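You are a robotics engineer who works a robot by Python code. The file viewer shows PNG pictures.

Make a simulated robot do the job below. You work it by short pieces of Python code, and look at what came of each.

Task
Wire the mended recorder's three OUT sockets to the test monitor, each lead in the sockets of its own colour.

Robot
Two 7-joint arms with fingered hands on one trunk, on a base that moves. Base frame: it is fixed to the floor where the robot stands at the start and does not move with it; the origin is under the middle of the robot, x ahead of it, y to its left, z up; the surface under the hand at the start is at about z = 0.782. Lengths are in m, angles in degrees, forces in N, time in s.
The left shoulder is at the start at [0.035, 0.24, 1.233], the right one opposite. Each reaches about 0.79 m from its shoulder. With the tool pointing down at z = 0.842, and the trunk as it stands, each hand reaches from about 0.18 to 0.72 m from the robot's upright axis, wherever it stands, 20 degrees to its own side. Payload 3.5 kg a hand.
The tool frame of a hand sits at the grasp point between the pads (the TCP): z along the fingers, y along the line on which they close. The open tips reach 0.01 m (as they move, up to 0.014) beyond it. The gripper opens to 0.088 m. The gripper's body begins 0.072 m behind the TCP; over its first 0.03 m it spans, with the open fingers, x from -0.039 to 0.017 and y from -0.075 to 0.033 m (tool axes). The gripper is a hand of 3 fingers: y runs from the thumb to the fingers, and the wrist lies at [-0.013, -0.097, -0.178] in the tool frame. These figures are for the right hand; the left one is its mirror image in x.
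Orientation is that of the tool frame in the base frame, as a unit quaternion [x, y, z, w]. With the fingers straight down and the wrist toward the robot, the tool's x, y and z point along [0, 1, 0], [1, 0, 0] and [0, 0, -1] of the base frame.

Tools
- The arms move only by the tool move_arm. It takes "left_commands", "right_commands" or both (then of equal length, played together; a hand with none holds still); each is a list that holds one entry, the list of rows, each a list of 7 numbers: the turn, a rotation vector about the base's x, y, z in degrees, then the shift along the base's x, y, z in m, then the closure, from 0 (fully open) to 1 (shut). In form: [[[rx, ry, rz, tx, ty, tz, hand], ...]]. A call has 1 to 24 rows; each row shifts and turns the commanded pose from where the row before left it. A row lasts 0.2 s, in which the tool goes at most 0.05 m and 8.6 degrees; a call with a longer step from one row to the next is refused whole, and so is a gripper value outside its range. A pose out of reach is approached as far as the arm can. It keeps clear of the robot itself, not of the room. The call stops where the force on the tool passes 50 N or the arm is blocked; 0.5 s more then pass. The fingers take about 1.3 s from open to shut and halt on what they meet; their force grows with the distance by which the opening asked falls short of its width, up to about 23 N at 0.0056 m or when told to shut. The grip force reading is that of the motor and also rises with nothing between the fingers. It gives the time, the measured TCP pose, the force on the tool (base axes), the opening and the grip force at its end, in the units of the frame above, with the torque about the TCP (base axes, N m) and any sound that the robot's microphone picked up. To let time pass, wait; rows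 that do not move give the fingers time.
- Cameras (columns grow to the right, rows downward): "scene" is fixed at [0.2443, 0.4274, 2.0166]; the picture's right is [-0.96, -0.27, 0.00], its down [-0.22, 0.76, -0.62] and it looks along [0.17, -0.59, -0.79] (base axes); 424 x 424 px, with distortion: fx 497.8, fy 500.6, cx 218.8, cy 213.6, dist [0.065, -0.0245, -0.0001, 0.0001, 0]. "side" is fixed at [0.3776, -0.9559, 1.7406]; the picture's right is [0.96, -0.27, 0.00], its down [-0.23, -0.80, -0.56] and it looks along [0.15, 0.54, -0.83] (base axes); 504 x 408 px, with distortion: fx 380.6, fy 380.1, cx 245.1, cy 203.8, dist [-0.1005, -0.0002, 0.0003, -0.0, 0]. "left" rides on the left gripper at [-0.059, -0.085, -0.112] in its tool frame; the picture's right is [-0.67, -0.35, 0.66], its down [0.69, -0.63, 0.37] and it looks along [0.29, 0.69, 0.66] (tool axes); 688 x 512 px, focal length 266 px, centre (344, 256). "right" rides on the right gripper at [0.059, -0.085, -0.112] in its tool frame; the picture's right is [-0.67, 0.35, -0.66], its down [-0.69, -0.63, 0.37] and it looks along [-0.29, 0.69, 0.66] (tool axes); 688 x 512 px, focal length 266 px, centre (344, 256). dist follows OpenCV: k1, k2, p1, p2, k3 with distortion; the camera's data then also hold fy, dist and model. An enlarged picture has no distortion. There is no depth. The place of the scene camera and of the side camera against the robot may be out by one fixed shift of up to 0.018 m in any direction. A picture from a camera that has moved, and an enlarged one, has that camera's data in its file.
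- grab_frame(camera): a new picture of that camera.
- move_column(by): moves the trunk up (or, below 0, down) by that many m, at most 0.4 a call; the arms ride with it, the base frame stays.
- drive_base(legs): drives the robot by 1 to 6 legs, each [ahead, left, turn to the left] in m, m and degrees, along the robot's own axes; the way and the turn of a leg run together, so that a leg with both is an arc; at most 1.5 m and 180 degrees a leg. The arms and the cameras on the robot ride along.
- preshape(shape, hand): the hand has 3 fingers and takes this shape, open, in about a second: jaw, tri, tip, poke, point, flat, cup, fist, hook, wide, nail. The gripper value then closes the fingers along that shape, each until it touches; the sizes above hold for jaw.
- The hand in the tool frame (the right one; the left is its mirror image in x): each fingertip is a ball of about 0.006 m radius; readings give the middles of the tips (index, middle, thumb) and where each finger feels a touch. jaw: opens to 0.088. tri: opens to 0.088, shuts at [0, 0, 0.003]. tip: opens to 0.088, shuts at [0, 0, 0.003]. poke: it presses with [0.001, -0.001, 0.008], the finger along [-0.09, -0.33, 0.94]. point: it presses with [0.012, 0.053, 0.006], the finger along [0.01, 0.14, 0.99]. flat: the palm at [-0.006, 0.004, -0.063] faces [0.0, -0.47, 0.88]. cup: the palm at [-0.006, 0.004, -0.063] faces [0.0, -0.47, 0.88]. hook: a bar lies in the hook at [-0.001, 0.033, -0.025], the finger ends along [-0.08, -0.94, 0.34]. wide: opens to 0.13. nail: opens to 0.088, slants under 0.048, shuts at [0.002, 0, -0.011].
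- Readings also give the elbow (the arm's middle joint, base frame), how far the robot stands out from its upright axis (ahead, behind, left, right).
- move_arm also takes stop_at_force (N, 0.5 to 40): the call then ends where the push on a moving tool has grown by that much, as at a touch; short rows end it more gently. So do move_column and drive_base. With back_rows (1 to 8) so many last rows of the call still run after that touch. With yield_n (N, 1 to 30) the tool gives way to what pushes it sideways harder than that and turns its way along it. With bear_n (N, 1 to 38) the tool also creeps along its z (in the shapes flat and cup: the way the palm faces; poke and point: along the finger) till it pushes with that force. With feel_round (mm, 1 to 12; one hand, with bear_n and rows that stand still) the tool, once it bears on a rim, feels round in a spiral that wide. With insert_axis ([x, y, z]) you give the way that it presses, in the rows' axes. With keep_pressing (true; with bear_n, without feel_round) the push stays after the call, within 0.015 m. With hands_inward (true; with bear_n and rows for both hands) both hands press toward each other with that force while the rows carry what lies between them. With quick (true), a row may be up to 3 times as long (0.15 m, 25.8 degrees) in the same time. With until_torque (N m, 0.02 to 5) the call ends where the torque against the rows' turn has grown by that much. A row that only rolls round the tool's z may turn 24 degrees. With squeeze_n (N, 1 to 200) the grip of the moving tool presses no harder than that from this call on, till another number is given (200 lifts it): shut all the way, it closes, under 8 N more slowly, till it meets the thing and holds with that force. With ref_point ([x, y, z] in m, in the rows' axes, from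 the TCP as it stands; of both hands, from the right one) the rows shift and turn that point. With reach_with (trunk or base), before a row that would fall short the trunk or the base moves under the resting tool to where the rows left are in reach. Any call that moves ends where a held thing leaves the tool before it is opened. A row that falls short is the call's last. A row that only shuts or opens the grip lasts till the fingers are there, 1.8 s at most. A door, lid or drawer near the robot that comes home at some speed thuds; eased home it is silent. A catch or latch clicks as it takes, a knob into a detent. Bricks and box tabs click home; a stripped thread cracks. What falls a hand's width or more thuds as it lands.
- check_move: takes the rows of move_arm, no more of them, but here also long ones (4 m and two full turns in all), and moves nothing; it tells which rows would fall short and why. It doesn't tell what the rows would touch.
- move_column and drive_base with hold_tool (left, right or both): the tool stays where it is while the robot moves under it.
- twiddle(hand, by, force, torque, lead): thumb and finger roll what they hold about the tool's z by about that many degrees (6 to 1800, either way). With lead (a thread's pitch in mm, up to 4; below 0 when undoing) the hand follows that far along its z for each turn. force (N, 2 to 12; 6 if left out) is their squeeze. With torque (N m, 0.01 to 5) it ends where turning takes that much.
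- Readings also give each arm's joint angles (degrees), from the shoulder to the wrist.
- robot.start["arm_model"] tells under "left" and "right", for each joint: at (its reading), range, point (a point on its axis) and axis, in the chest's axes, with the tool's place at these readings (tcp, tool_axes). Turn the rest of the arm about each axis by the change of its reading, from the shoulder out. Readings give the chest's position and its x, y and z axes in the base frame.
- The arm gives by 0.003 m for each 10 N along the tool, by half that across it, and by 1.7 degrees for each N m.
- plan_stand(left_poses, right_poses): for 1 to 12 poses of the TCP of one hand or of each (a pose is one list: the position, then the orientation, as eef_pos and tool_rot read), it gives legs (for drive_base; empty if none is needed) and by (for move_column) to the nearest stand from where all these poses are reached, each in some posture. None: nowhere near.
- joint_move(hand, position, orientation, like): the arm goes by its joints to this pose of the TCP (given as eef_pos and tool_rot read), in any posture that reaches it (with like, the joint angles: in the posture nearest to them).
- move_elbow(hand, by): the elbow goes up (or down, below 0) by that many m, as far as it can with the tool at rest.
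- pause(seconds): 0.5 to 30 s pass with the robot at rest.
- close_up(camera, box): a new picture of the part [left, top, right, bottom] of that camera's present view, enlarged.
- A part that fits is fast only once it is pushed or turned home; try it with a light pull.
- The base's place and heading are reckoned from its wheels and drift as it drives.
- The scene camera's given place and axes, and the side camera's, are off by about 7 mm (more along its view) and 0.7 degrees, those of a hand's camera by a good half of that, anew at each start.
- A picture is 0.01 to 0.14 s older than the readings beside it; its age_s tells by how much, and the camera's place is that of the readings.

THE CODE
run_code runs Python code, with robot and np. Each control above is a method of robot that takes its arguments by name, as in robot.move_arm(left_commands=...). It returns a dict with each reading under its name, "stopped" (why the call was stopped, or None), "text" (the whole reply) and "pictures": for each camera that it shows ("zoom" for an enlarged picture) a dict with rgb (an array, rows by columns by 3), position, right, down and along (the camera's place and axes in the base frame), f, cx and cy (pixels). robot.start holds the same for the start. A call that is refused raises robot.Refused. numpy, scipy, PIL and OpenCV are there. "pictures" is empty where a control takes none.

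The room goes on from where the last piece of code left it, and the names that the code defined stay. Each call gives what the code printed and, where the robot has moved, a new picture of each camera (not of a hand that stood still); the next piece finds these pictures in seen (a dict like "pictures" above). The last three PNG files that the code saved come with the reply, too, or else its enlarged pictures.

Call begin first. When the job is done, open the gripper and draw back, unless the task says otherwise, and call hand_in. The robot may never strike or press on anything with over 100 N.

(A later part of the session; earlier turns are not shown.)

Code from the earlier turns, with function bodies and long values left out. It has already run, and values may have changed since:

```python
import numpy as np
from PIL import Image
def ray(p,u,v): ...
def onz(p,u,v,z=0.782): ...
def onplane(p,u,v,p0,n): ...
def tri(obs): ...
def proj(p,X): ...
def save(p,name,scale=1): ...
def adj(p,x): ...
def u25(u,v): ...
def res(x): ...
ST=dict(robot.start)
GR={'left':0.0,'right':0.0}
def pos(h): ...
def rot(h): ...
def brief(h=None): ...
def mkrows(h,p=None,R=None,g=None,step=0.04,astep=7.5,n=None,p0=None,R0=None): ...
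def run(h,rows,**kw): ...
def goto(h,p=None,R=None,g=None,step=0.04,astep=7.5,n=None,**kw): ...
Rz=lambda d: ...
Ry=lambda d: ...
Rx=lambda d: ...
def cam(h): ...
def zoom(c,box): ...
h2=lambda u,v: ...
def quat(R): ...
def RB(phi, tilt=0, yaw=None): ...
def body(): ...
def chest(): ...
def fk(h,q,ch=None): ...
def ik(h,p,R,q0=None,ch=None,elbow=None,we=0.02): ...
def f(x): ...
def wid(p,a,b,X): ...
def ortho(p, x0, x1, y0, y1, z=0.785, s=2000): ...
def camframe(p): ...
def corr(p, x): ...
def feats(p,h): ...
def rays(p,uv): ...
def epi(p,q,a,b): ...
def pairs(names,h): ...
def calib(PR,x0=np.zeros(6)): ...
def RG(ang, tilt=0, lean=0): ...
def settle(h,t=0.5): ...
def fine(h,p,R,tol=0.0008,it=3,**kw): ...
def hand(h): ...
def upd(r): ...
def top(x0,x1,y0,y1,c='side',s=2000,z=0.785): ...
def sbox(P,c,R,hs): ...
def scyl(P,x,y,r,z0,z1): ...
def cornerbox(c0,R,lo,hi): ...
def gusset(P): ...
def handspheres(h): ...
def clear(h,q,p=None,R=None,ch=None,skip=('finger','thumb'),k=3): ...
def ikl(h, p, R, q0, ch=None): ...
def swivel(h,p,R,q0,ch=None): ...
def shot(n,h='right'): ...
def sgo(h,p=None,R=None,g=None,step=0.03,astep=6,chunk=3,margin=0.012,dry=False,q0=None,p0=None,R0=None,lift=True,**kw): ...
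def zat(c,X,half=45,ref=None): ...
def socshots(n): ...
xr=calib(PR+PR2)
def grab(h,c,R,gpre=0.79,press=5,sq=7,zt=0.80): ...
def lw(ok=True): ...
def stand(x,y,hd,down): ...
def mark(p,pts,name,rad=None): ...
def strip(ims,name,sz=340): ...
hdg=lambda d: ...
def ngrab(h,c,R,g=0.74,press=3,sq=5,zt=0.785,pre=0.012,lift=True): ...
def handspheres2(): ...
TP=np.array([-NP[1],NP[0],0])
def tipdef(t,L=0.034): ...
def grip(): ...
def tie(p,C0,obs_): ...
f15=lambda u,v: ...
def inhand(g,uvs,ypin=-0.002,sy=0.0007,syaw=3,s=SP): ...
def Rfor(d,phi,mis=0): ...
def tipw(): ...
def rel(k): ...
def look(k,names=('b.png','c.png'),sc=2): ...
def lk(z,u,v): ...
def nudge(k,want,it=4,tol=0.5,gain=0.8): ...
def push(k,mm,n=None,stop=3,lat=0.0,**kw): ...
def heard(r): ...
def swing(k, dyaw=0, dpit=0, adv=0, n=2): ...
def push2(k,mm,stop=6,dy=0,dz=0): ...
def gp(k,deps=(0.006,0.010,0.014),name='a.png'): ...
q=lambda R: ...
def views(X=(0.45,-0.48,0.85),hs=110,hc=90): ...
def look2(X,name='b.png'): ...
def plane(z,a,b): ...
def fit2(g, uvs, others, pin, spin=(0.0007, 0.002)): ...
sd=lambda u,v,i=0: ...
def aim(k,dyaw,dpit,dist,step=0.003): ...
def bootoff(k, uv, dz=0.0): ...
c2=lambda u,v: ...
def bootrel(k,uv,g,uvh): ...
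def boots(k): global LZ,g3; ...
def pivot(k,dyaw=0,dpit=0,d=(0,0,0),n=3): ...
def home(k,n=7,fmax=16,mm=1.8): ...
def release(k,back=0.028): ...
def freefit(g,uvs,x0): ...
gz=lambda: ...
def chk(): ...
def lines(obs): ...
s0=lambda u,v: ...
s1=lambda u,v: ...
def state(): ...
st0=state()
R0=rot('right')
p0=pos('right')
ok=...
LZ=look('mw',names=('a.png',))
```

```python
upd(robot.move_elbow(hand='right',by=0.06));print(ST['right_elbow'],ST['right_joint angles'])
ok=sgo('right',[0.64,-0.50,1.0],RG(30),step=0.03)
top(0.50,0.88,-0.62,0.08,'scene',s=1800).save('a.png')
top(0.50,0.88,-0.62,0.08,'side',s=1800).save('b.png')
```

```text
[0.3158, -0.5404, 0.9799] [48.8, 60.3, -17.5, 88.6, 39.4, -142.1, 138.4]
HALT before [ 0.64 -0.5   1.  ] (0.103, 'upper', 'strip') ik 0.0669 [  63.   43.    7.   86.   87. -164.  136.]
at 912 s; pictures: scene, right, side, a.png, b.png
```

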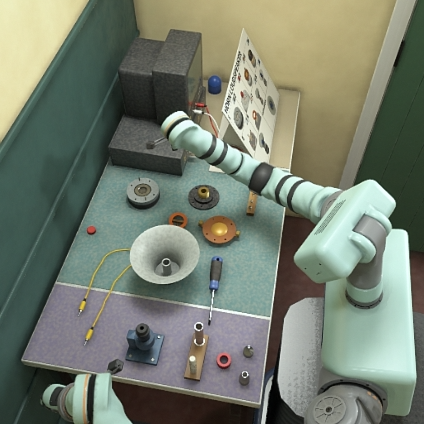

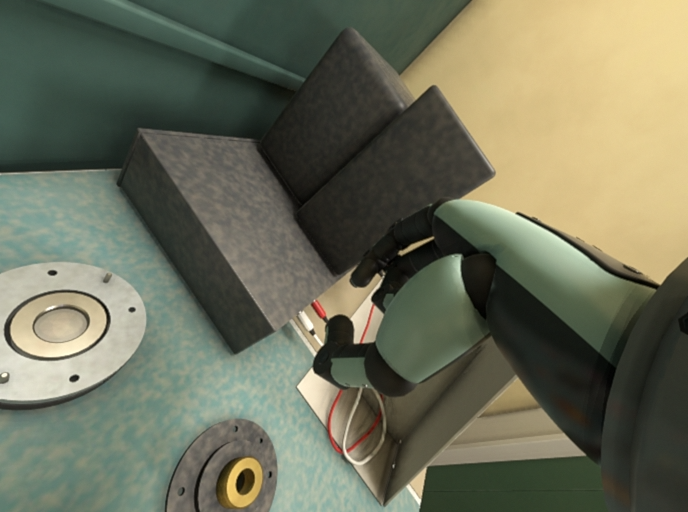

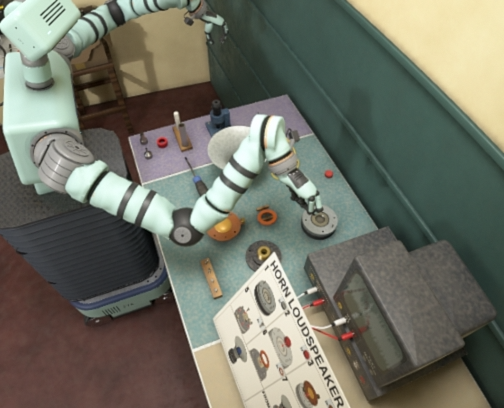

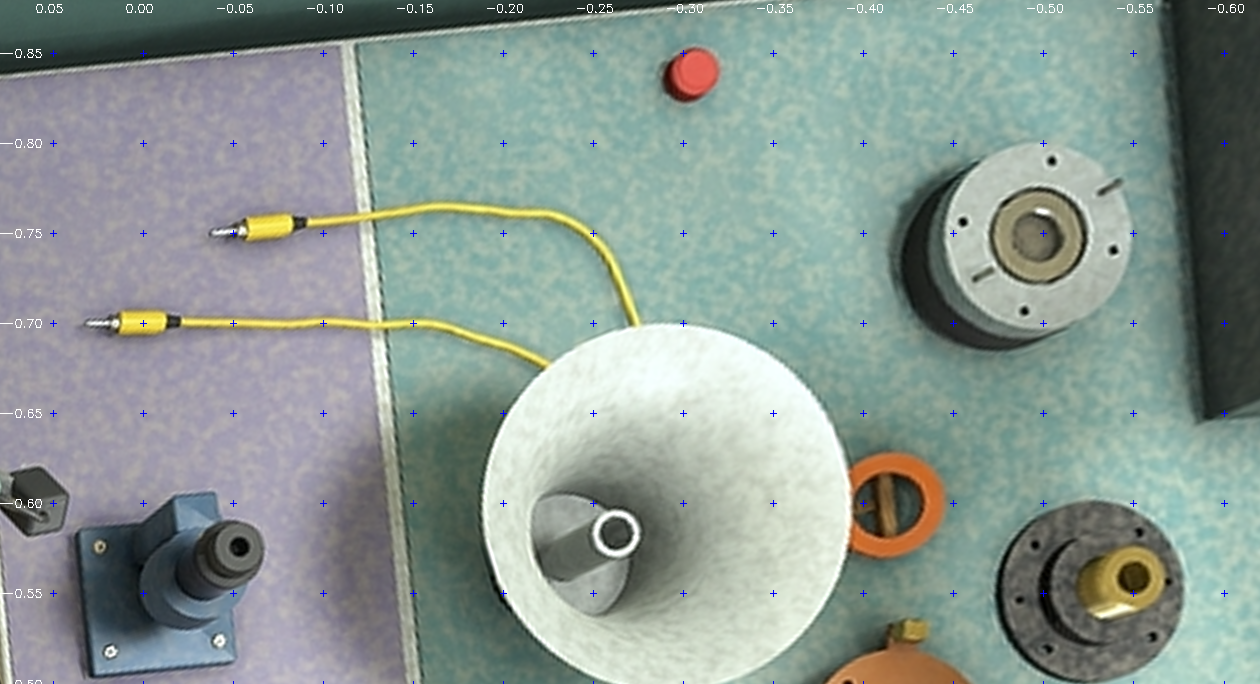

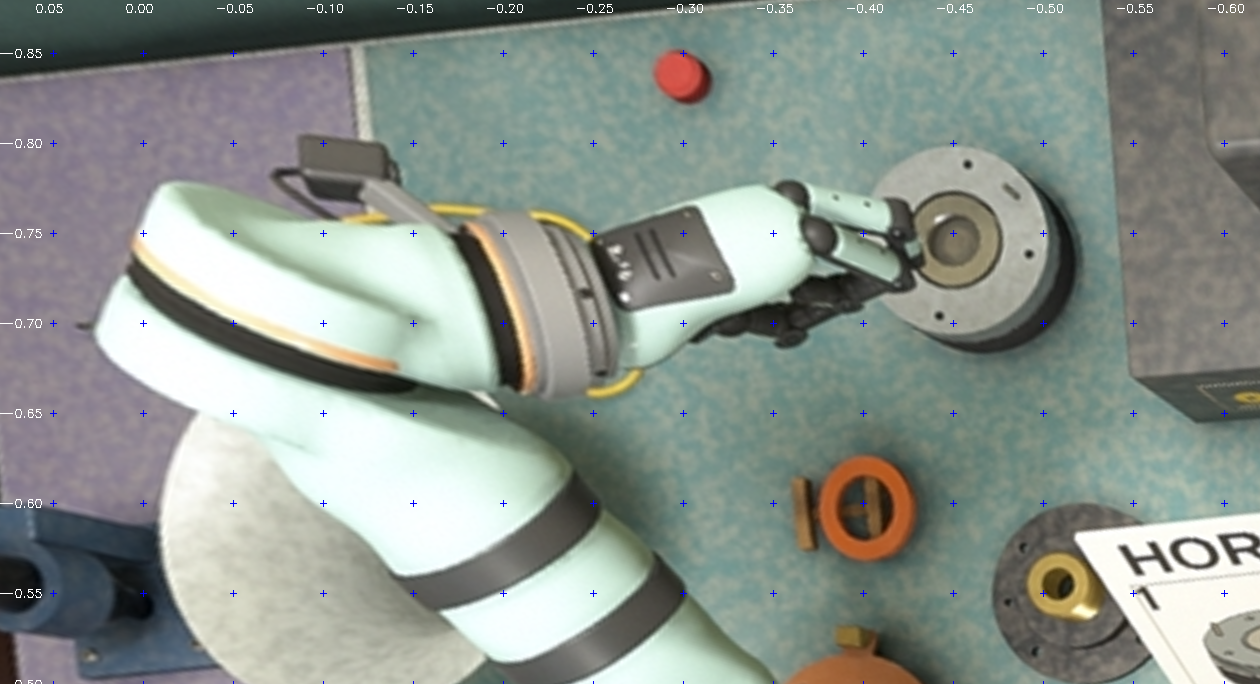

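```python
print(pos('right'),ST['right_joint angles'],ST['right_elbow']);body()
q0=np.array([60,50,-30,60,50,-90,80.])
for down in (0.14,0.18,0.21):
    ch=stand(0.0104,-0.1014,5.4,down)
    for nm,p,R in (('y1',[0.754,-0.072,0.778],RG(95,tilt=5)),('y2',[0.70,-0.002,0.778],RG(90,tilt=5)),('y1new',[0.785,-0.23,0.778],RG(88,tilt=6))):
        out=swivel('right',p,R,q0,ch=ch)
        best=[(a,q.round(0).tolist(),round(e,4),el.round(2).tolist(),c[:2]) for a,q,e,el,c in out if a in(80,120)]
        print(down,nm)
        for b in best: print('    ',b)
```

```text
[ 0.6384 -0.5313  0.9969] [57.6, 47.2, 2.3, 89.7, 67.0, -160.0, 125.2] [0.3563, -0.4886, 0.9719]
base [0.0104, -0.1014, 5.4] chest [0.0527, -0.0951, 1.0882] tilt 12.5 travel [-0.17, 0.284] out [0.664, 0.245, 0.527, 0.531]
0.14 y1
     (80, [87.0, 5.0, -35.0, 13.0, 47.0, -52.0, 44.0], np.float64(0.0013), [0.4, -0.22, 1.02], [(0.019, 'fore', 'horn'), (0.052, 'cam', 'clamp')])
     (120, [89.0, 6.0, -52.0, 13.0, 62.0, -51.0, 46.0], np.float64(0.0013), [0.4, -0.22, 1.02], [(0.02, 'fore', 'horn'), (0.052, 'cam', 'clamp')])
0.14 y2
     (80, [87.0, 7.0, -65.0, 35.0, 59.0, -65.0, 80.0], np.float64(0.0001), [0.4, -0.23, 1.01], [(0.0, 'wrist', 'clamp'), (0.033, 'fore', 'horn')])
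     (120, [98.0, 9.0, -100.0, 35.0, 86.0, -53.0, 85.0], np.float64(0.0002), [0.41, -0.22, 1.05], [(0.0, 'wrist', 'clamp'), (0.046, 'fore', 'horn')])
0.14 y1new
     (80, [81.0, 28.0, -57.0, 31.0, 71.0, -53.0, 47.0], np.float64(0.0001), [0.42, -0.34, 1.01], [(0.013, 'wrist', 'horn'), (0.056, 'palm', 'table')])
     (120, [90.0, 30.0, -95.0, 31.0, 101.0, -41.0, 48.0], np.float64(0.0002), [0.43, -0.34, 1.04], [(0.013, 'wrist', 'horn'), (0.056, 'palm', 'table')])
0.18 y1
     (80, [90.0, 22.0, -62.0, 45.0, 68.0, -66.0, 68.0], np.float64(0.0001), [0.44, -0.29, 0.98], [(0.012, 'fore', 'horn'), (0.052, 'cam', 'clamp')])
     (120, [104.0, 24.0, -100.0, 45.0, 93.0, -50.0, 71.0], np.float64(0.0001), [0.45, -0.28, 1.04], [(0.022, 'fore', 'horn'), (0.052, 'cam', 'clamp')])
0.18 y2
     (80, [92.0, 17.0, -66.0, 54.0, 64.0, -78.0, 91.0], np.float64(0.0), [0.43, -0.26, 0.98], [(0.0, 'wrist', 'clamp'), (0.018, 'fore', 'horn')])
     (120, [108.0, 19.0, -101.0, 54.0, 86.0, -60.0, 97.0], np.float64(0.0001), [0.44, -0.25, 1.05], [(0.0, 'wrist', 'clamp'), (0.042, 'fore', 'horn')])
0.18 y1new
     (80, [83.0, 40.0, -58.0, 52.0, 72.0, -64.0, 61.0], np.float64(0.0), [0.43, -0.39, 0.98], [(0.011, 'fore', 'horn'), (0.056, 'palm', 'table')])
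     (120, [100.0, 43.0, -100.0, 52.0, 94.0, -44.0, 64.0], np.float64(0.0001), [0.44, -0.38, 1.05], [(0.012, 'wrist', 'horn'), (0.056, 'palm', 'table')])
0.21 y1
     (80, [94.0, 28.0, -62.0, 56.0, 71.0, -74.0, 75.0], np.float64(0.0), [0.46, -0.31, 0.96], [(0.008, 'fore', 'horn'), (0.052, 'cam', 'clamp')])
     (120, [111.0, 31.0, -100.0, 57.0, 92.0, -54.0, 78.0], np.float64(0.0001), [0.46, -0.3, 1.03], [(0.021, 'fore', 'horn'), (0.052, 'cam', 'clamp')])
0.21 y2
     (80, [96.0, 21.0, -65.0, 63.0, 68.0, -86.0, 96.0], np.float64(0.0), [0.46, -0.28, 0.95], [(0.0, 'wrist', 'clamp'), (0.003, 'upper', 'horn')])
     (120, [115.0, 24.0, -100.0, 63.0, 88.0, -64.0, 101.0], np.float64(0.0001), [0.46, -0.26, 1.04], [(0.0, 'wrist', 'clamp'), (0.038, 'fore', 'horn')])
0.21 y1new
     (80, [87.0, 46.0, -57.0, 62.0, 74.0, -71.0, 67.0], np.float64(0.0), [0.44, -0.41, 0.95], [(0.008, 'fore', 'horn'), (0.056, 'palm', 'table')])
     (120, [107.0, 49.0, -101.0, 62.0, 93.0, -48.0, 70.0], np.float64(0.0), [0.45, -0.4, 1.04], [(0.012, 'wrist', 'horn'), (0.056, 'palm', 'table')])
at 912 s; pictures: none, as the robot has not moved
```

```python
upd(robot.move_elbow(hand='right',by=0.07));print(ST['right_elbow'],ST['right_joint angles'])
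ok=sgo('right',[0.68,-0.48,0.94],RG(35),step=0.025)
upd(robot.move_column(by=-0.04,hold_tool='both'));body();print(pos('right'),ST['right_elbow'],ST['right_joint angles'])
if ST['right_elbow'][2]<1.04: upd(robot.move_elbow(hand='right',by=1.05-ST['right_elbow'][2]));print(ST['right_elbow'],ST['right_joint angles'])
q1=sgo('right',[0.76,-0.33,0.90],RG(70),dry=True)
q2=sgo('right',[0.765,-0.18,0.87],RG(90),dry=True,q0=q1,p0=[0.76,-0.33,0.90],R0=RG(70))
q3=sgo('right',[0.754,-0.08,0.835],RG(94,lean=-8),dry=True,q0=q2,p0=[0.765,-0.18,0.87],R0=RG(90))
```

```text
[0.3349, -0.5465, 1.0436] [61.9, 67.1, -22.5, 89.9, 86.8, -148.0, 138.0]
right at [ 0.6785 -0.4786  0.938 ] q [  64.   58.  -24.   80.   77. -130.  118.] el [0.3575, -0.5129, 1.0187] worst (0.135, 'upper', 'board') now (0.136, 'upper', 'board')
base [0.0104, -0.1014, 5.4] chest [0.0698, -0.0937, 1.046] tilt 15.8 travel [-0.13, 0.324] out [0.663, 0.245, 0.532, 0.527]
[ 0.6771 -0.4795  0.9402] [0.373, -0.5208, 0.9978] [68.8, 63.0, -21.5, 84.3, 88.1, -140.5, 124.6]
[0.3612, -0.5368, 1.0461] [77.7, 73.0, -41.5, 84.9, 93.8, -126.6, 124.5]
dry [ 0.76 -0.33  0.9 ] q [  83.   52.  -42.   70.   75. -101.   84.] ik 0.0 el [ 0.423 -0.448  1.007] worst (0.081, 'palm', 'rail')
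dry [ 0.765 -0.18   0.87 ] q [ 87.  36. -46.  63.  70. -90.  71.] ik 0.0 el [ 0.446 -0.367  0.994] worst (0.056, 'palm', 'horn')
dry [ 0.754 -0.08   0.835] q [ 96.  17. -48.  36.  71. -86.  62.] ik 0.0001 el [ 0.446 -0.258  1.008] worst (0.045, 'palm', 'rail')
at 917 s; pictures: scene, right, side
```

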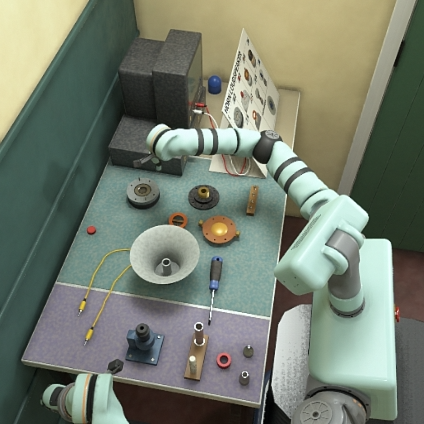

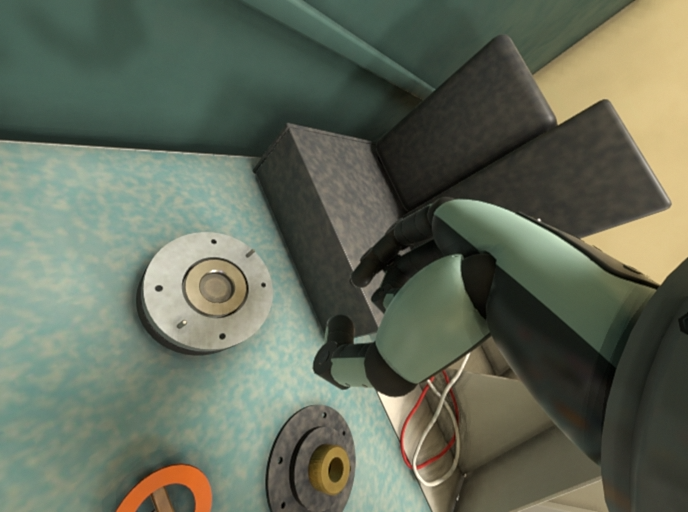

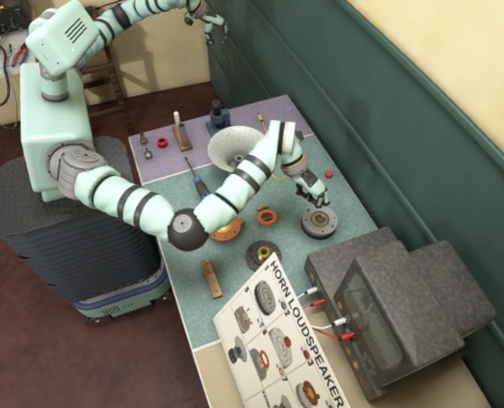

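```python
upd(robot.preshape(shape='tip',hand='right'));GR['right']=0
run('right',[[0,0,0,0,0,0,0.72]]*2,squeeze_n=4)
ok=sgo('right',[0.76,-0.33,0.90],RG(70))
if ok: ok=sgo('right',[0.765,-0.18,0.87],RG(90))
if ok: ok=sgo('right',[0.754,-0.085,0.835],RG(94,lean=-5),step=0.02)
settle('right');hand('right')
zB=corr(zat('right',np.array([0.753,-0.066,0.7865]),70),xr);Image.fromarray(zB['rgb']).resize((1032,768),Image.BICUBIC).save('a.png')
```

```text
right at [ 0.7598 -0.3299  0.9003] q [  83.   52.  -42.   71.   76. -102.   85.] el [0.4204, -0.4518, 1.0114] worst (0.081, 'palm', 'rail') now (0.081, 'palm', 'rail')
right at [ 0.7628 -0.1794  0.8703] q [ 87.  38. -46.  65.  71. -91.  72.] el [0.4456, -0.378, 0.9958] worst (0.055, 'palm', 'horn') now (0.055, 'palm', 'horn')
right at [ 0.7575 -0.0845  0.8333] q [ 93.  21. -49.  44.  70. -86.  66.] el [0.4448, -0.2786, 0.9988] worst (0.044, 'upper', 'horn') now (0.046, 'upper', 'horn')
right p [ 0.7548 -0.0865  0.8357] w 0.0219 gf 0.0 F [0.5, -0.27, -0.04] [-0.7, 0.9, 0.1] 
   tips [[0.0, 0.0177, 0.0034], [-0.0068, -0.0034, -0.0398], [0.0002, -0.0193, 0.003]] 
   touch None
at 928 s; pictures: scene, right, side, a.png
```

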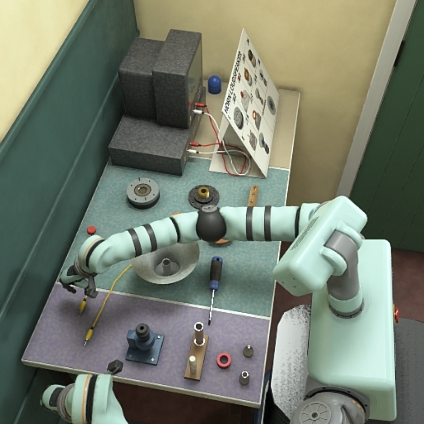

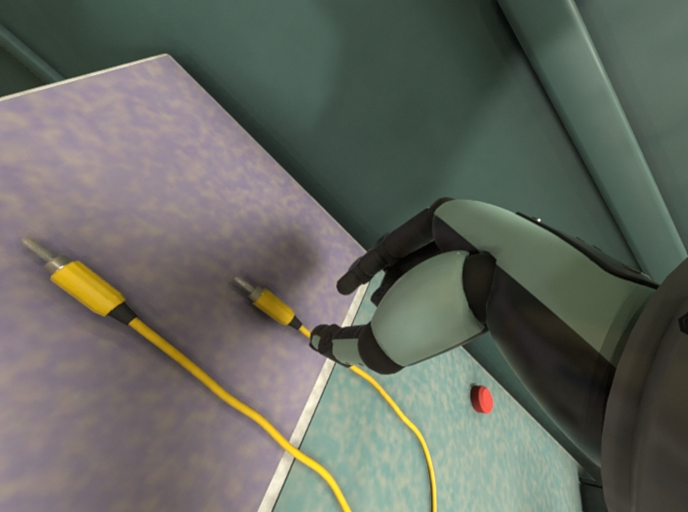

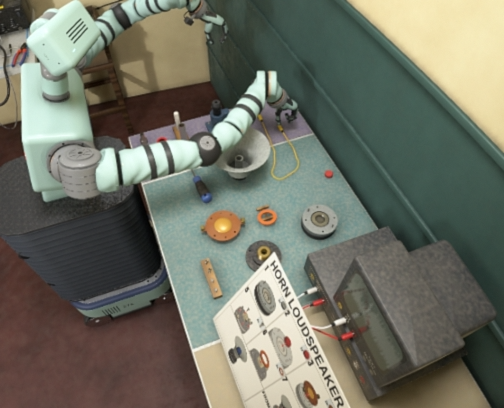

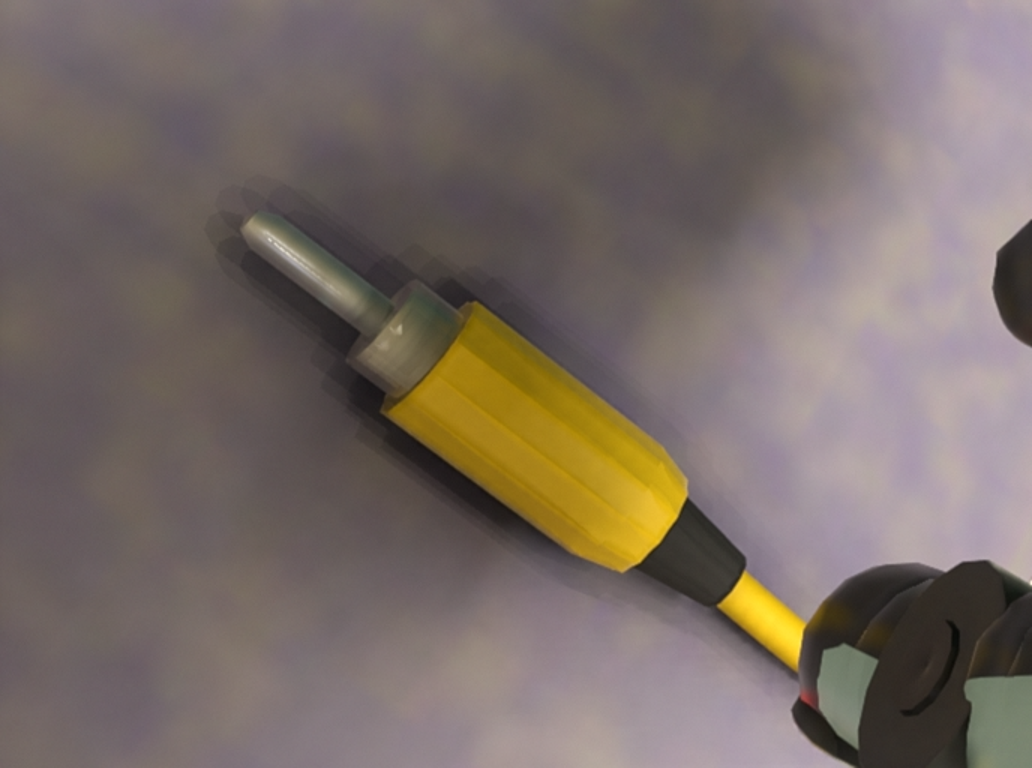

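```python
T=onz(zB,*f15(247,223),.7865);B=onz(zB,*f15(731,584),.7865);u=(T-B);L=np.linalg.norm(u);u/=L
print(T,B,L,hdg(u))
def tgrab(c,R,sq=5):
    p=np.array([c[0],c[1],0.799])-R@[0,0,0.003]*np.array([1,1,0])
    if not sgo('right',p+[0,0,0.012],R,step=0.010,margin=0.006): return False
    fine('right',p,R,it=1,step=0.004)
    run('right',[[0,0,0,0,0,-0.001,GR['right']]]*10,stop_at_force=1.5);settle('right');hand('right')
    F=ST['right_mean force'][2]
    run('right',[[0,0,0,0,0,0.0008+0.0003*max(F,0),GR['right']]]);ims=[grip()]
    run('right',[[0,0,0,0,0,0,1.0]]*3,squeeze_n=sq);run('right',[[0,0,0,0,0,0,1.0]]*3);hand('right');ims.append(grip())
    strip(ims,'a.png',450);return True
T=(T+B)/2+u*0.02625
tgrab(T-0.031*u,RG(hdg(u),lean=-5))
```

```text
[ 0.7473 -0.0398  0.7865] [ 0.7533 -0.0925  0.7865] 0.053025931052309315 96.53639340827976
  elbow up [0.4514, -0.2863, 1.0435]
right at [ 0.7512 -0.0695  0.8104] q [100.  23. -77.  44.  86. -71.  67.] el [0.451, -0.2779, 1.0276] worst (0.051, 'palm', 'rail') now (0.058, 'palm', 'rail')
fine err [-1.5062 -1.3686 -0.6   ]
stopped: stopped in row 7 (right hand): the force on the tool changed by as much as was asked; the commanded pose now lies on the row's line, as far along as the tool got
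right p [ 0.7507 -0.0699  0.7948] w 0.0251 gf 0.0 F [0.03, -0.21, 0.22] [-0.1, -0.3, -0.5] 
   tips [[-0.0002, 0.0179, 0.0032], [-0.0068, -0.0034, -0.0398], [0.0002, -0.0193, 0.003]] 
   touch None
right p [ 0.7514 -0.069   0.7959] w 0.0052 gf 4.9 F [-0.49, 0.57, 0.27] [0.7, 0.2, 0.7] 
   tips [[0.0018, 0.0071, 0.0034], [-0.0067, -0.0029, -0.0468], [-0.0002, -0.0098, 0.0017]] 
   touch [[0.0013, 0.0041, 0.0046], None, [0.0, -0.0054, 0.0039]]
at 938 s; pictures: scene, right, side, a.png
```

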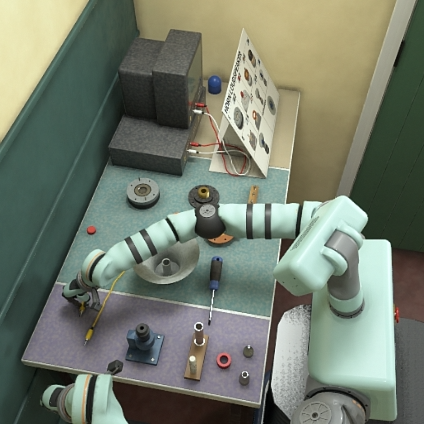

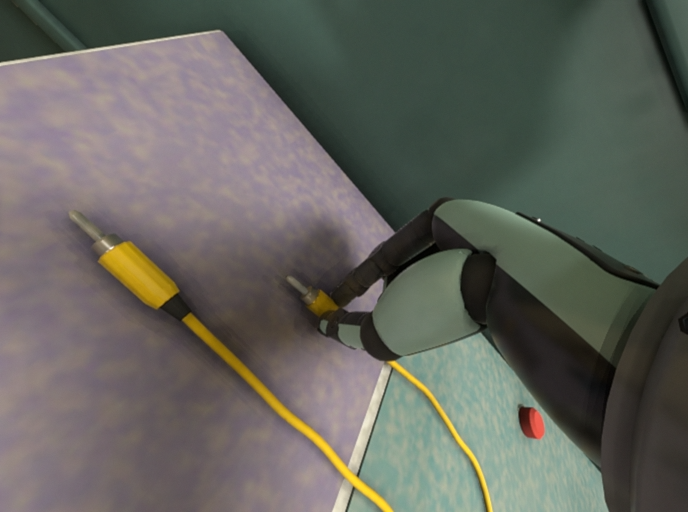

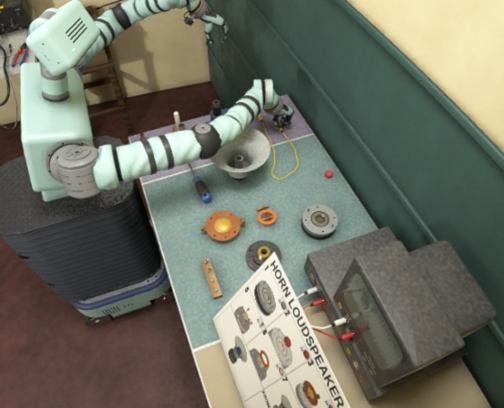

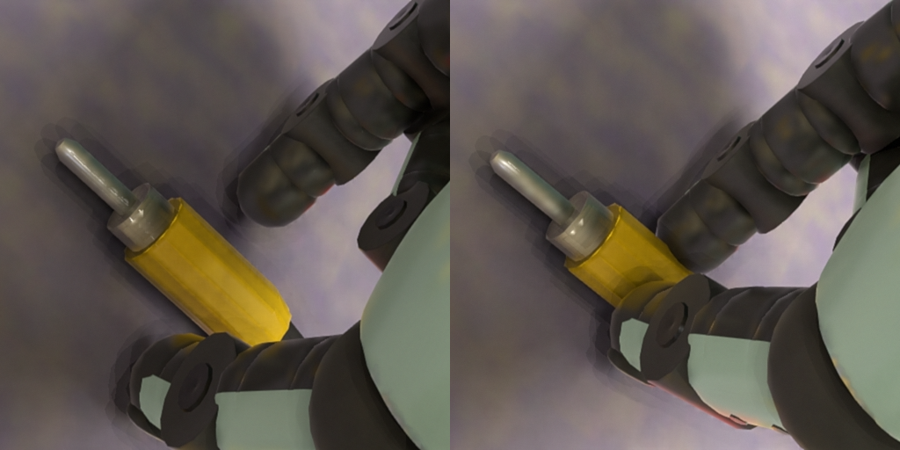

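```python
run('right',[[0,0,0,0,0,0,0.76]]*3)
c=T-0.031*u;R1=RG(hdg(u),lean=-1)
sgo('right',[c[0],c[1],0.7965],R1,step=0.003,astep=2,lift=False,margin=0.006)
run('right',[[0,0,0,0,0,-0.001,0.76]]*8,stop_at_force=2.2);settle('right');hand('right')
F=ST['right_mean force'][2]
run('right',[[0,0,0,0,0,0.0003*max(F,0),0.76]]);ims=[grip()]
run('right',[[0,0,0,0,0,0,1.0]]*3,squeeze_n=5);run('right',[[0,0,0,0,0,0,1.0]]*3);hand('right');ims.append(grip());strip(ims,'a.png',450)
```

```text
right at [ 0.7493 -0.0722  0.7962] q [ 98.  26. -79.  50.  80. -67.  72.] el [0.4505, -0.2958, 1.02] worst (0.038, 'fore', 'horn') now (0.04, 'fore', 'horn')
stopped: stopped in row 6 (right hand): the force on the tool changed by as much as was asked; the commanded pose now lies on the row's line, as far along as the tool got
right p [ 0.7517 -0.0709  0.7935] w 0.0203 gf 0.0 F [0.19, -0.23, 0.34] [0.0, -1.4, 0.4] 
   tips [[0.0, 0.0164, 0.0041], [-0.0075, -0.003, -0.0402], [-0.0002, -0.017, 0.0022]] 
   touch None
right p [ 0.7518 -0.0708  0.7937] w 0.0053 gf 4.5 F [0.31, 0.22, 0.46] [0.6, 0.6, 0.1] 
   tips [[0.0006, 0.0074, 0.0042], [-0.0064, -0.0036, -0.0474], [0.0002, -0.012, 0.0018]] 
   touch [[0.0002, 0.0043, 0.0036], None, [-0.0002, -0.0075, 0.0039]]
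at 945 s; pictures: scene, right, side, a.png
```

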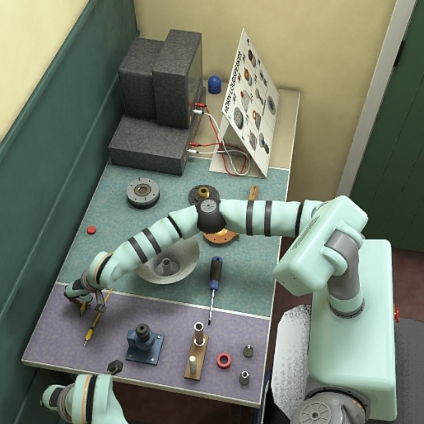

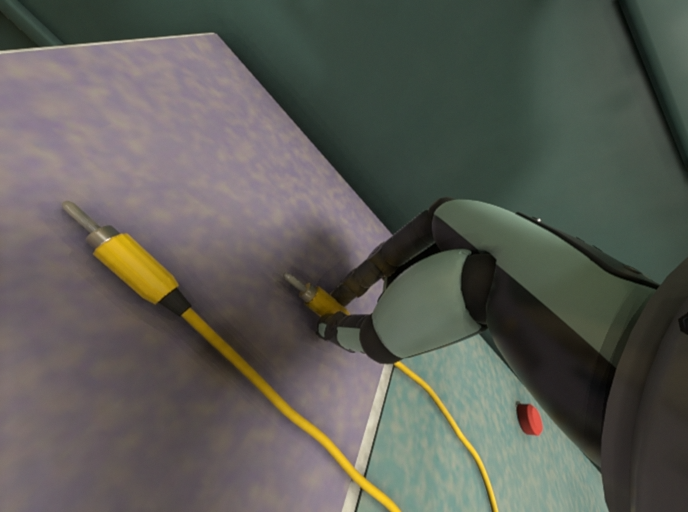

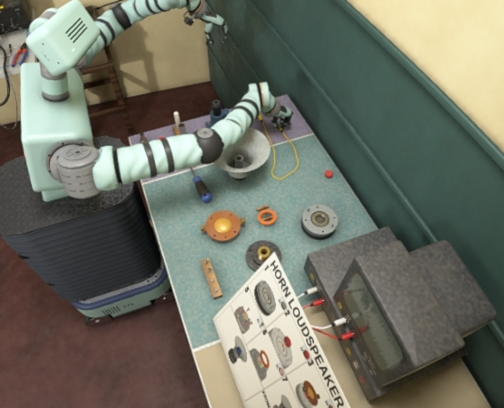

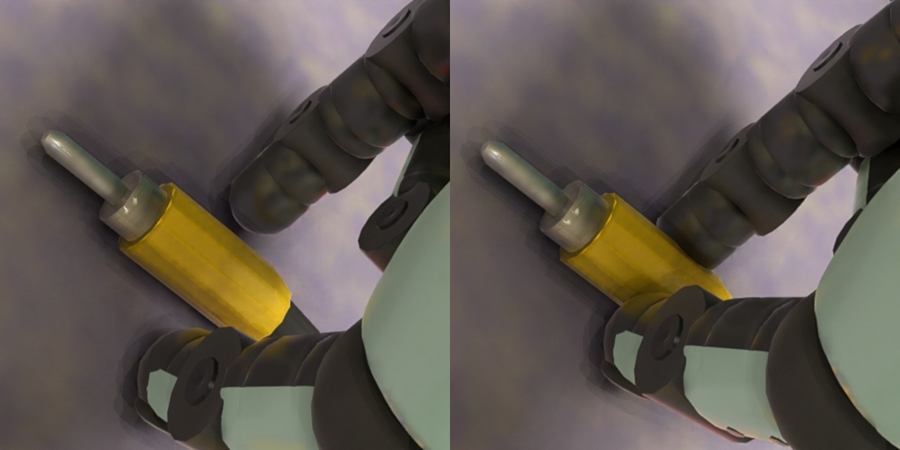

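```python
ok=sgo('right',[0.753,-0.072,0.799],R1,step=0.003,margin=0.006)
if ok: ok=sgo('right',[0.778,-0.15,0.799],RG(95,lean=-6),step=0.008,astep=2,margin=0.006,stop_at_force=4)
hand('right');strip([grip()],'c.png',400)
top(0.55,0.88,-0.52,0.08,'side',s=1800).save('b.png');top(0.55,0.88,-0.52,0.08,'scene',s=1800).save('a.png')
```

```text
right at [ 0.7515 -0.0722  0.7974] q [ 98.  26. -78.  50.  79. -67.  72.] el [0.4522, -0.2959, 1.0221] worst (0.038, 'fore', 'horn') now (0.041, 'fore', 'horn')
stopped: stopped in row 2 (right hand): the held thing left the tool; the commanded pose is now the measured one
right p [ 0.7664 -0.1191  0.8012] w 0.0001 gf 5.3 F None [-1.2, -0.1, 0.0] 
   tips [[0.0013, 0.0045, 0.003], [-0.0077, -0.0035, -0.0438], [0.0006, -0.0048, 0.0012]] 
   touch None
at 949 s; pictures: scene, right, side, c.png, b.png, a.png
```

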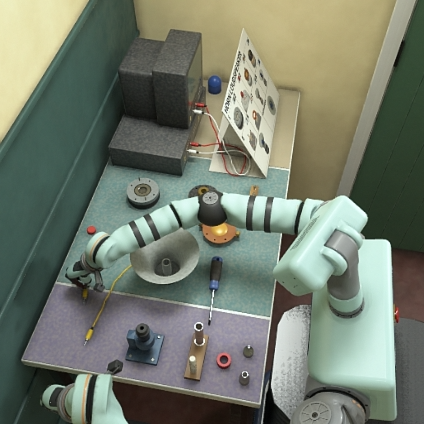

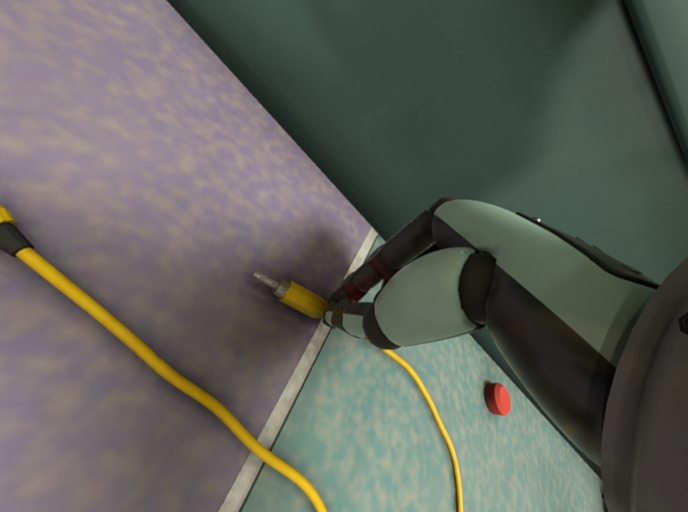

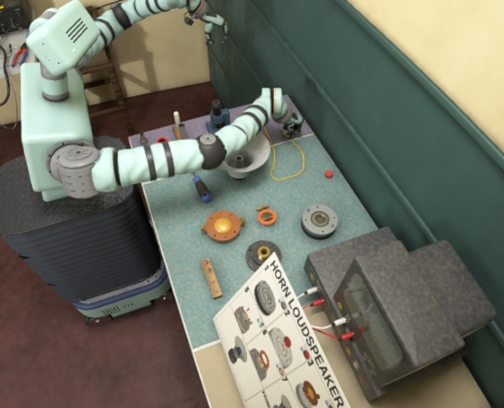

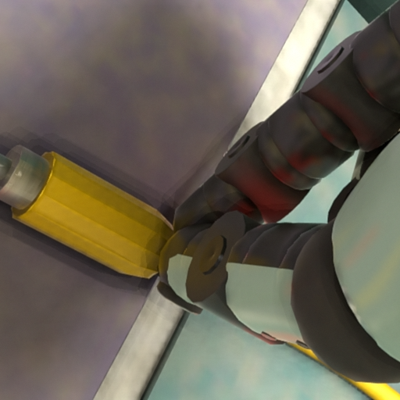

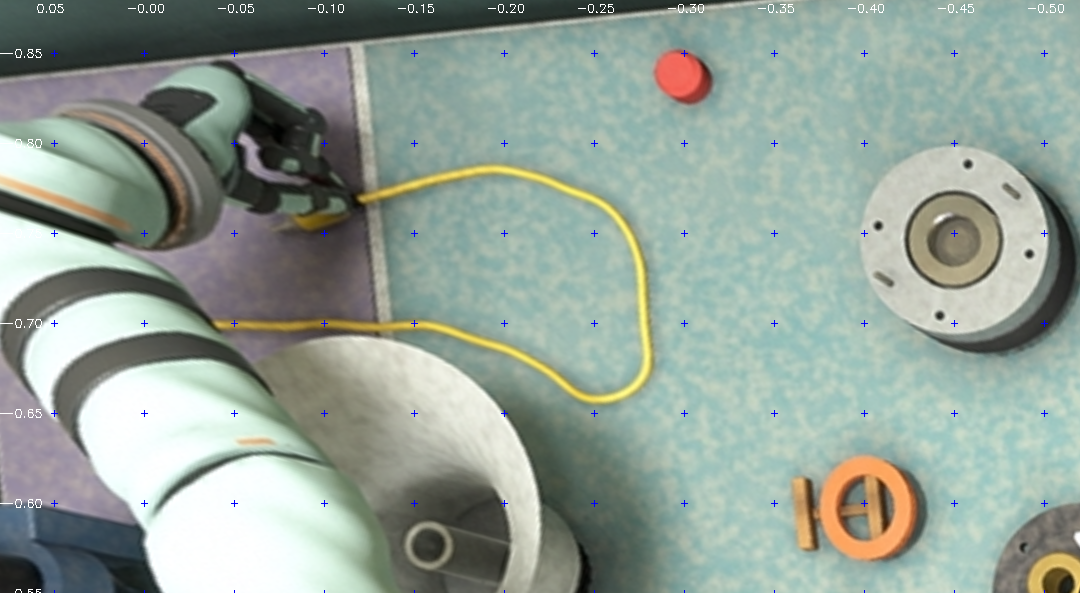

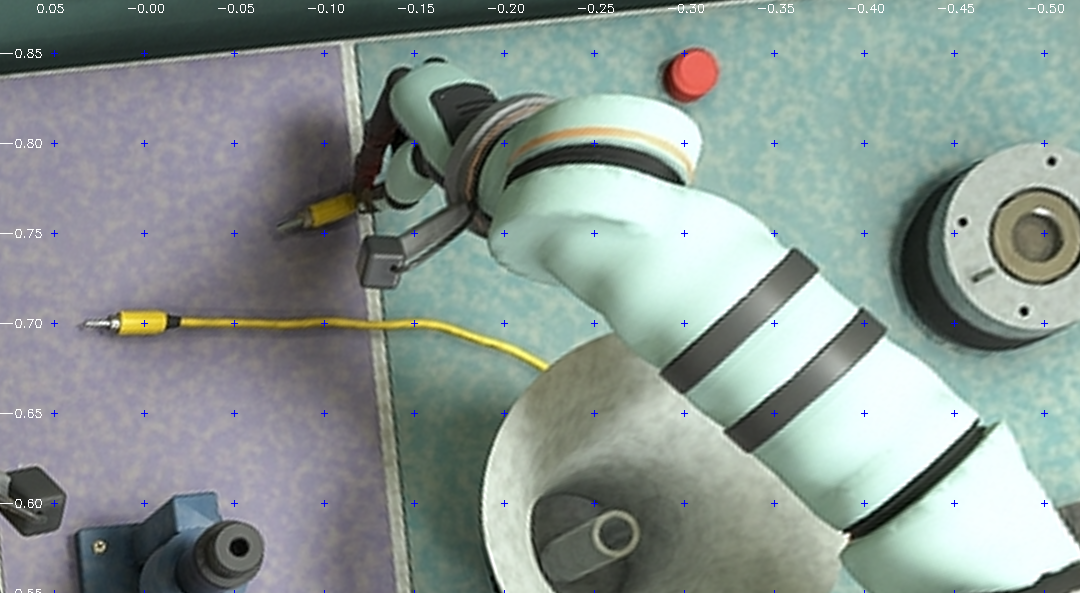

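```python
run('right',[[0,0,0,0,0,0,0.74]]*2)
ok=sgo('right',[0.765,-0.112,0.832],RG(106,tilt=3),step=0.012,astep=4)
upd(robot.preshape(shape='nail',hand='right'));GR['right']=0
run('right',[[0,0,0,0,0,0,0.74]]*2);settle('right')
zB=corr(zat('right',np.array([0.76,-0.098,0.7865]),70),xr);Image.fromarray(zB['rgb']).resize((1032,768),Image.BICUBIC).save('a.png')
```

```text
right at [ 0.7645 -0.1114  0.8311] q [ 96.  35. -72.  55.  85. -63.  54.] el [0.4498, -0.346, 1.029] worst (0.047, 'flange', 'horn') now (0.048, 'palm', 'rail')
at 955 s; pictures: scene, right, side, a.png
```

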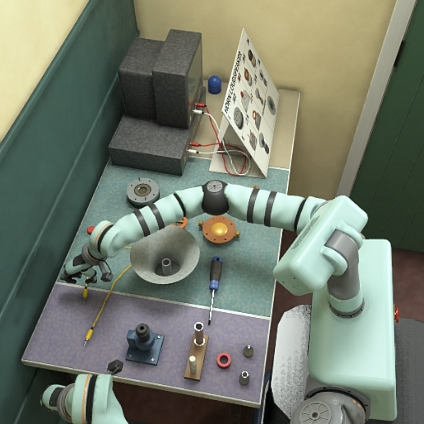

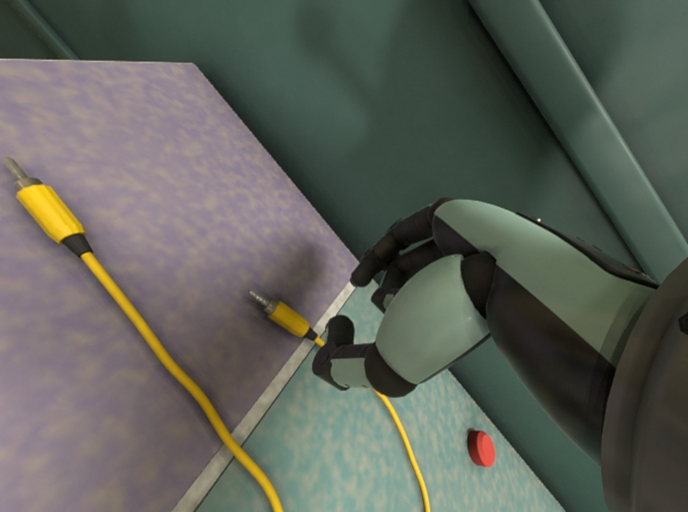

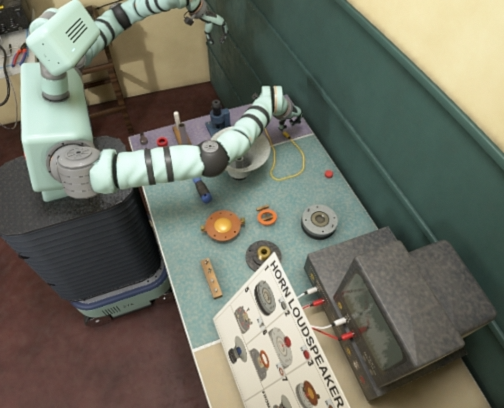

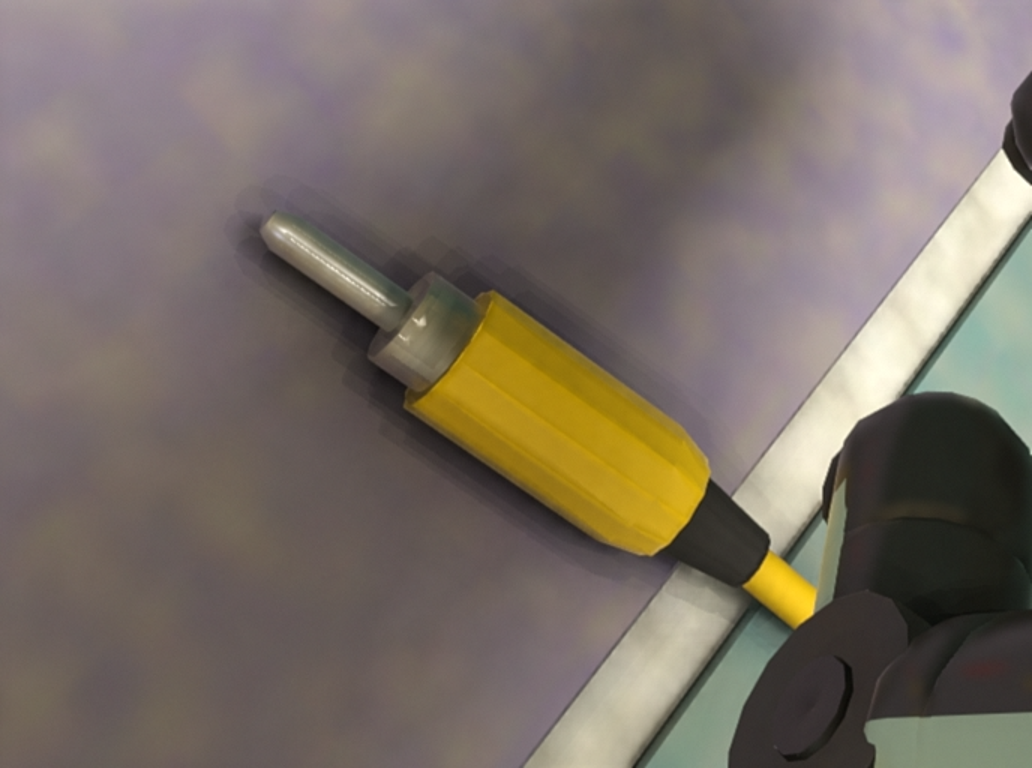

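```python
T=onz(zB,*f15(267,223),.7865);B=onz(zB,*f15(755,569),.7865);u=(T-B);L=np.linalg.norm(u);u/=L
print(T,B,L,hdg(u))
T=(T+B)/2+u*0.02625;c=T-0.033*u;R1=RG(hdg(u),tilt=1)
sgo('right',[c[0],c[1],0.777],R1,dry=True)
qq,e=ikl('right',np.array([c[0],c[1],0.777]),R1,np.array(ST['right_joint angles'],float));cl=clear('right',qq,np.array([c[0],c[1],0.777]),R1);print(cl)
if cl[0][0]>0.008: ngrab('right',c,R1,pre=0.015)
```

```text
[ 0.751  -0.0742  0.7865] [ 0.7679 -0.1245  0.7865] 0.0530399808531118 108.57079570072476
dry [ 0.762 -0.106  0.777] q [ 92.  31. -73.  52.  80. -57.  50.] ik 0.0 el [ 0.454 -0.33   0.998] worst (0.014, 'wrist', 'horn')
[(0.013, 'wrist', 'horn'), (0.057, 'palm', 'table'), (0.066, 'cam', 'clamp')]
right at [ 0.7623 -0.1082  0.8001] q [ 94.  33. -72.  53.  83. -60.  50.] el [0.4519, -0.3364, 1.0101] worst (0.033, 'wrist', 'horn') now (0.035, 'wrist', 'horn')
fine err [-0.9037  1.6104  1.6   ]
stopped: stopped in row 7 (right hand): the force on the tool changed by as much as was asked; the commanded pose now lies on the row's line, as far along as the tool got
right p [ 0.7636 -0.1069  0.7786] w 0.0226 gf 0.2 F [-0.06, 0.19, 2.74] [-0.8, 0.1, 3.8] 
   tips [[0.0014, 0.0173, -0.01], [-0.007, -0.0022, -0.0395], [0.0026, -0.0175, -0.0123]] 
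   touch [[0.0046, 0.0142, -0.0043], None, None]
right p [ 0.7635 -0.1069  0.778 ] w 0.0067 gf 5.2 F [0.69, -0.1, 2.06] [0.7, 1.3, 3.5] 
   tips [[0.0025, 0.008, -0.011], [-0.0067, -0.0029, -0.0456], [0.0018, -0.0119, -0.0119]] 
   touch [[0.0031, 0.0058, -0.0069], None, [0.0022, -0.0069, -0.0107]]
right p [ 0.7637 -0.107   0.7852] w 0.0059 gf 8.0 F [0.12, -0.11, -0.22] [0.0, -1.0, 0.1] 
   tips [[0.0023, 0.0067, -0.0099], [-0.0068, -0.0015, -0.0497], [0.0016, -0.0102, -0.0123]] 
   touch [[0.0027, 0.0034, -0.011], None, [0.0022, -0.0067, -0.0116]]
at 966 s; pictures: scene, right, side, a.png
```

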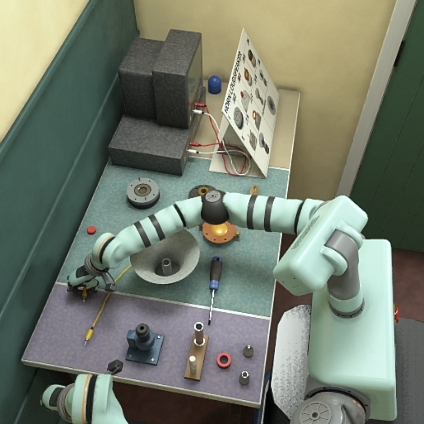

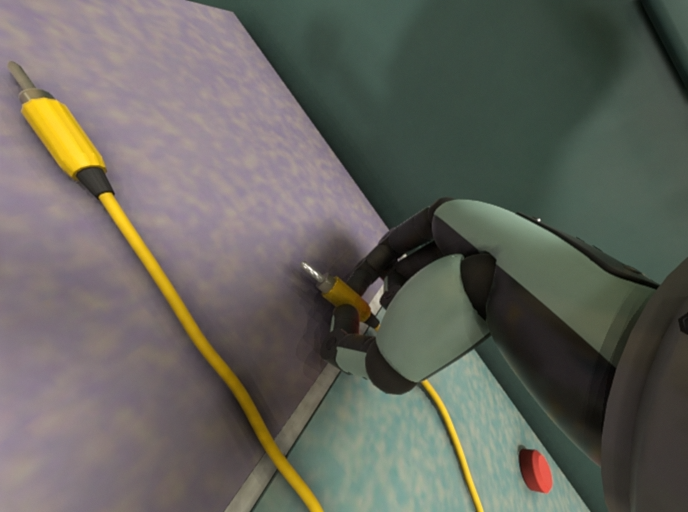

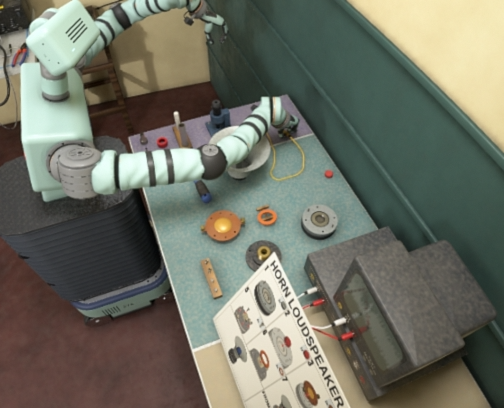

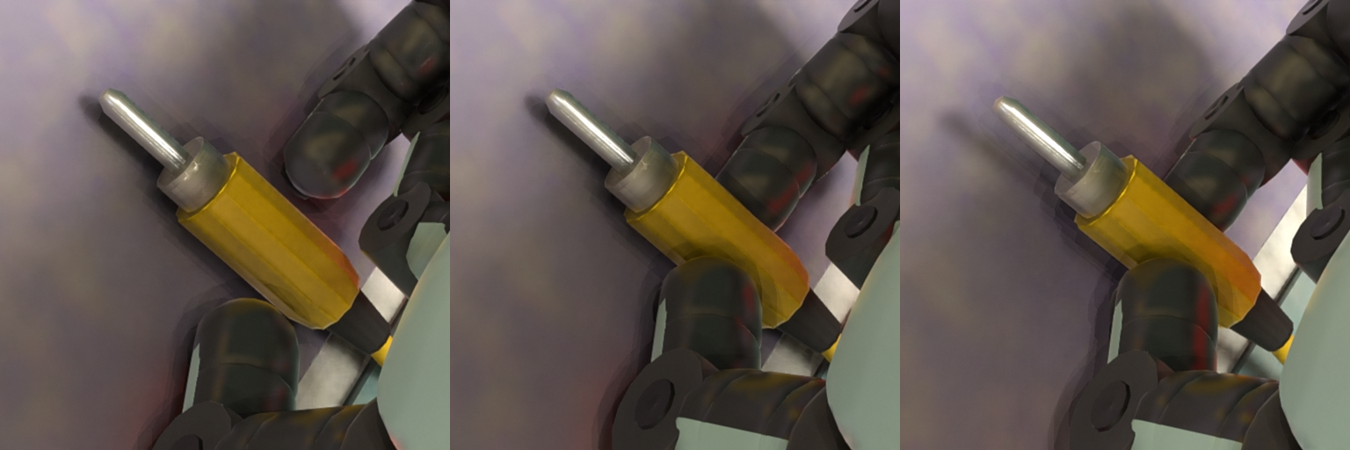

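```python
ok=sgo('right',[0.768,-0.12,0.83],RG(102,tilt=1),step=0.01,astep=3,margin=0.008)
if ok and lw(): ok=sgo('right',[0.79,-0.215,0.84],RG(80,tilt=1),step=0.010,astep=3,margin=0.008,stop_at_force=4)
hand('right')
top(0.55,0.88,-0.52,0.08,'side',s=1800).save('b.png');top(0.55,0.88,-0.52,0.08,'scene',s=1800).save('a.png')
```

```text
right at [ 0.7677 -0.1192  0.8307] q [ 96.  35. -71.  56.  81. -66.  60.] el [0.4522, -0.3432, 1.0285] worst (0.029, 'wrist', 'horn') now (0.047, 'palm', 'rail')
right at [ 0.7892 -0.2164  0.8385] q [ 97.  41. -74.  55.  81. -74.  79.] el [0.4495, -0.375, 1.0412] worst (0.037, 'palm', 'rail') now (0.038, 'palm', 'rail')
right p [ 0.7892 -0.2164  0.8385] w 0.0057 gf 7.8 F None [0.0, 0.5, -0.5] 
   tips [[0.0022, 0.0067, -0.0112], [-0.0068, -0.0015, -0.0497], [0.0016, -0.0102, -0.0123]] 
   touch [[0.0029, 0.0045, -0.0105], None, [0.0016, -0.0068, -0.0113]]
at 974 s; pictures: scene, right, side, b.png, a.png
```

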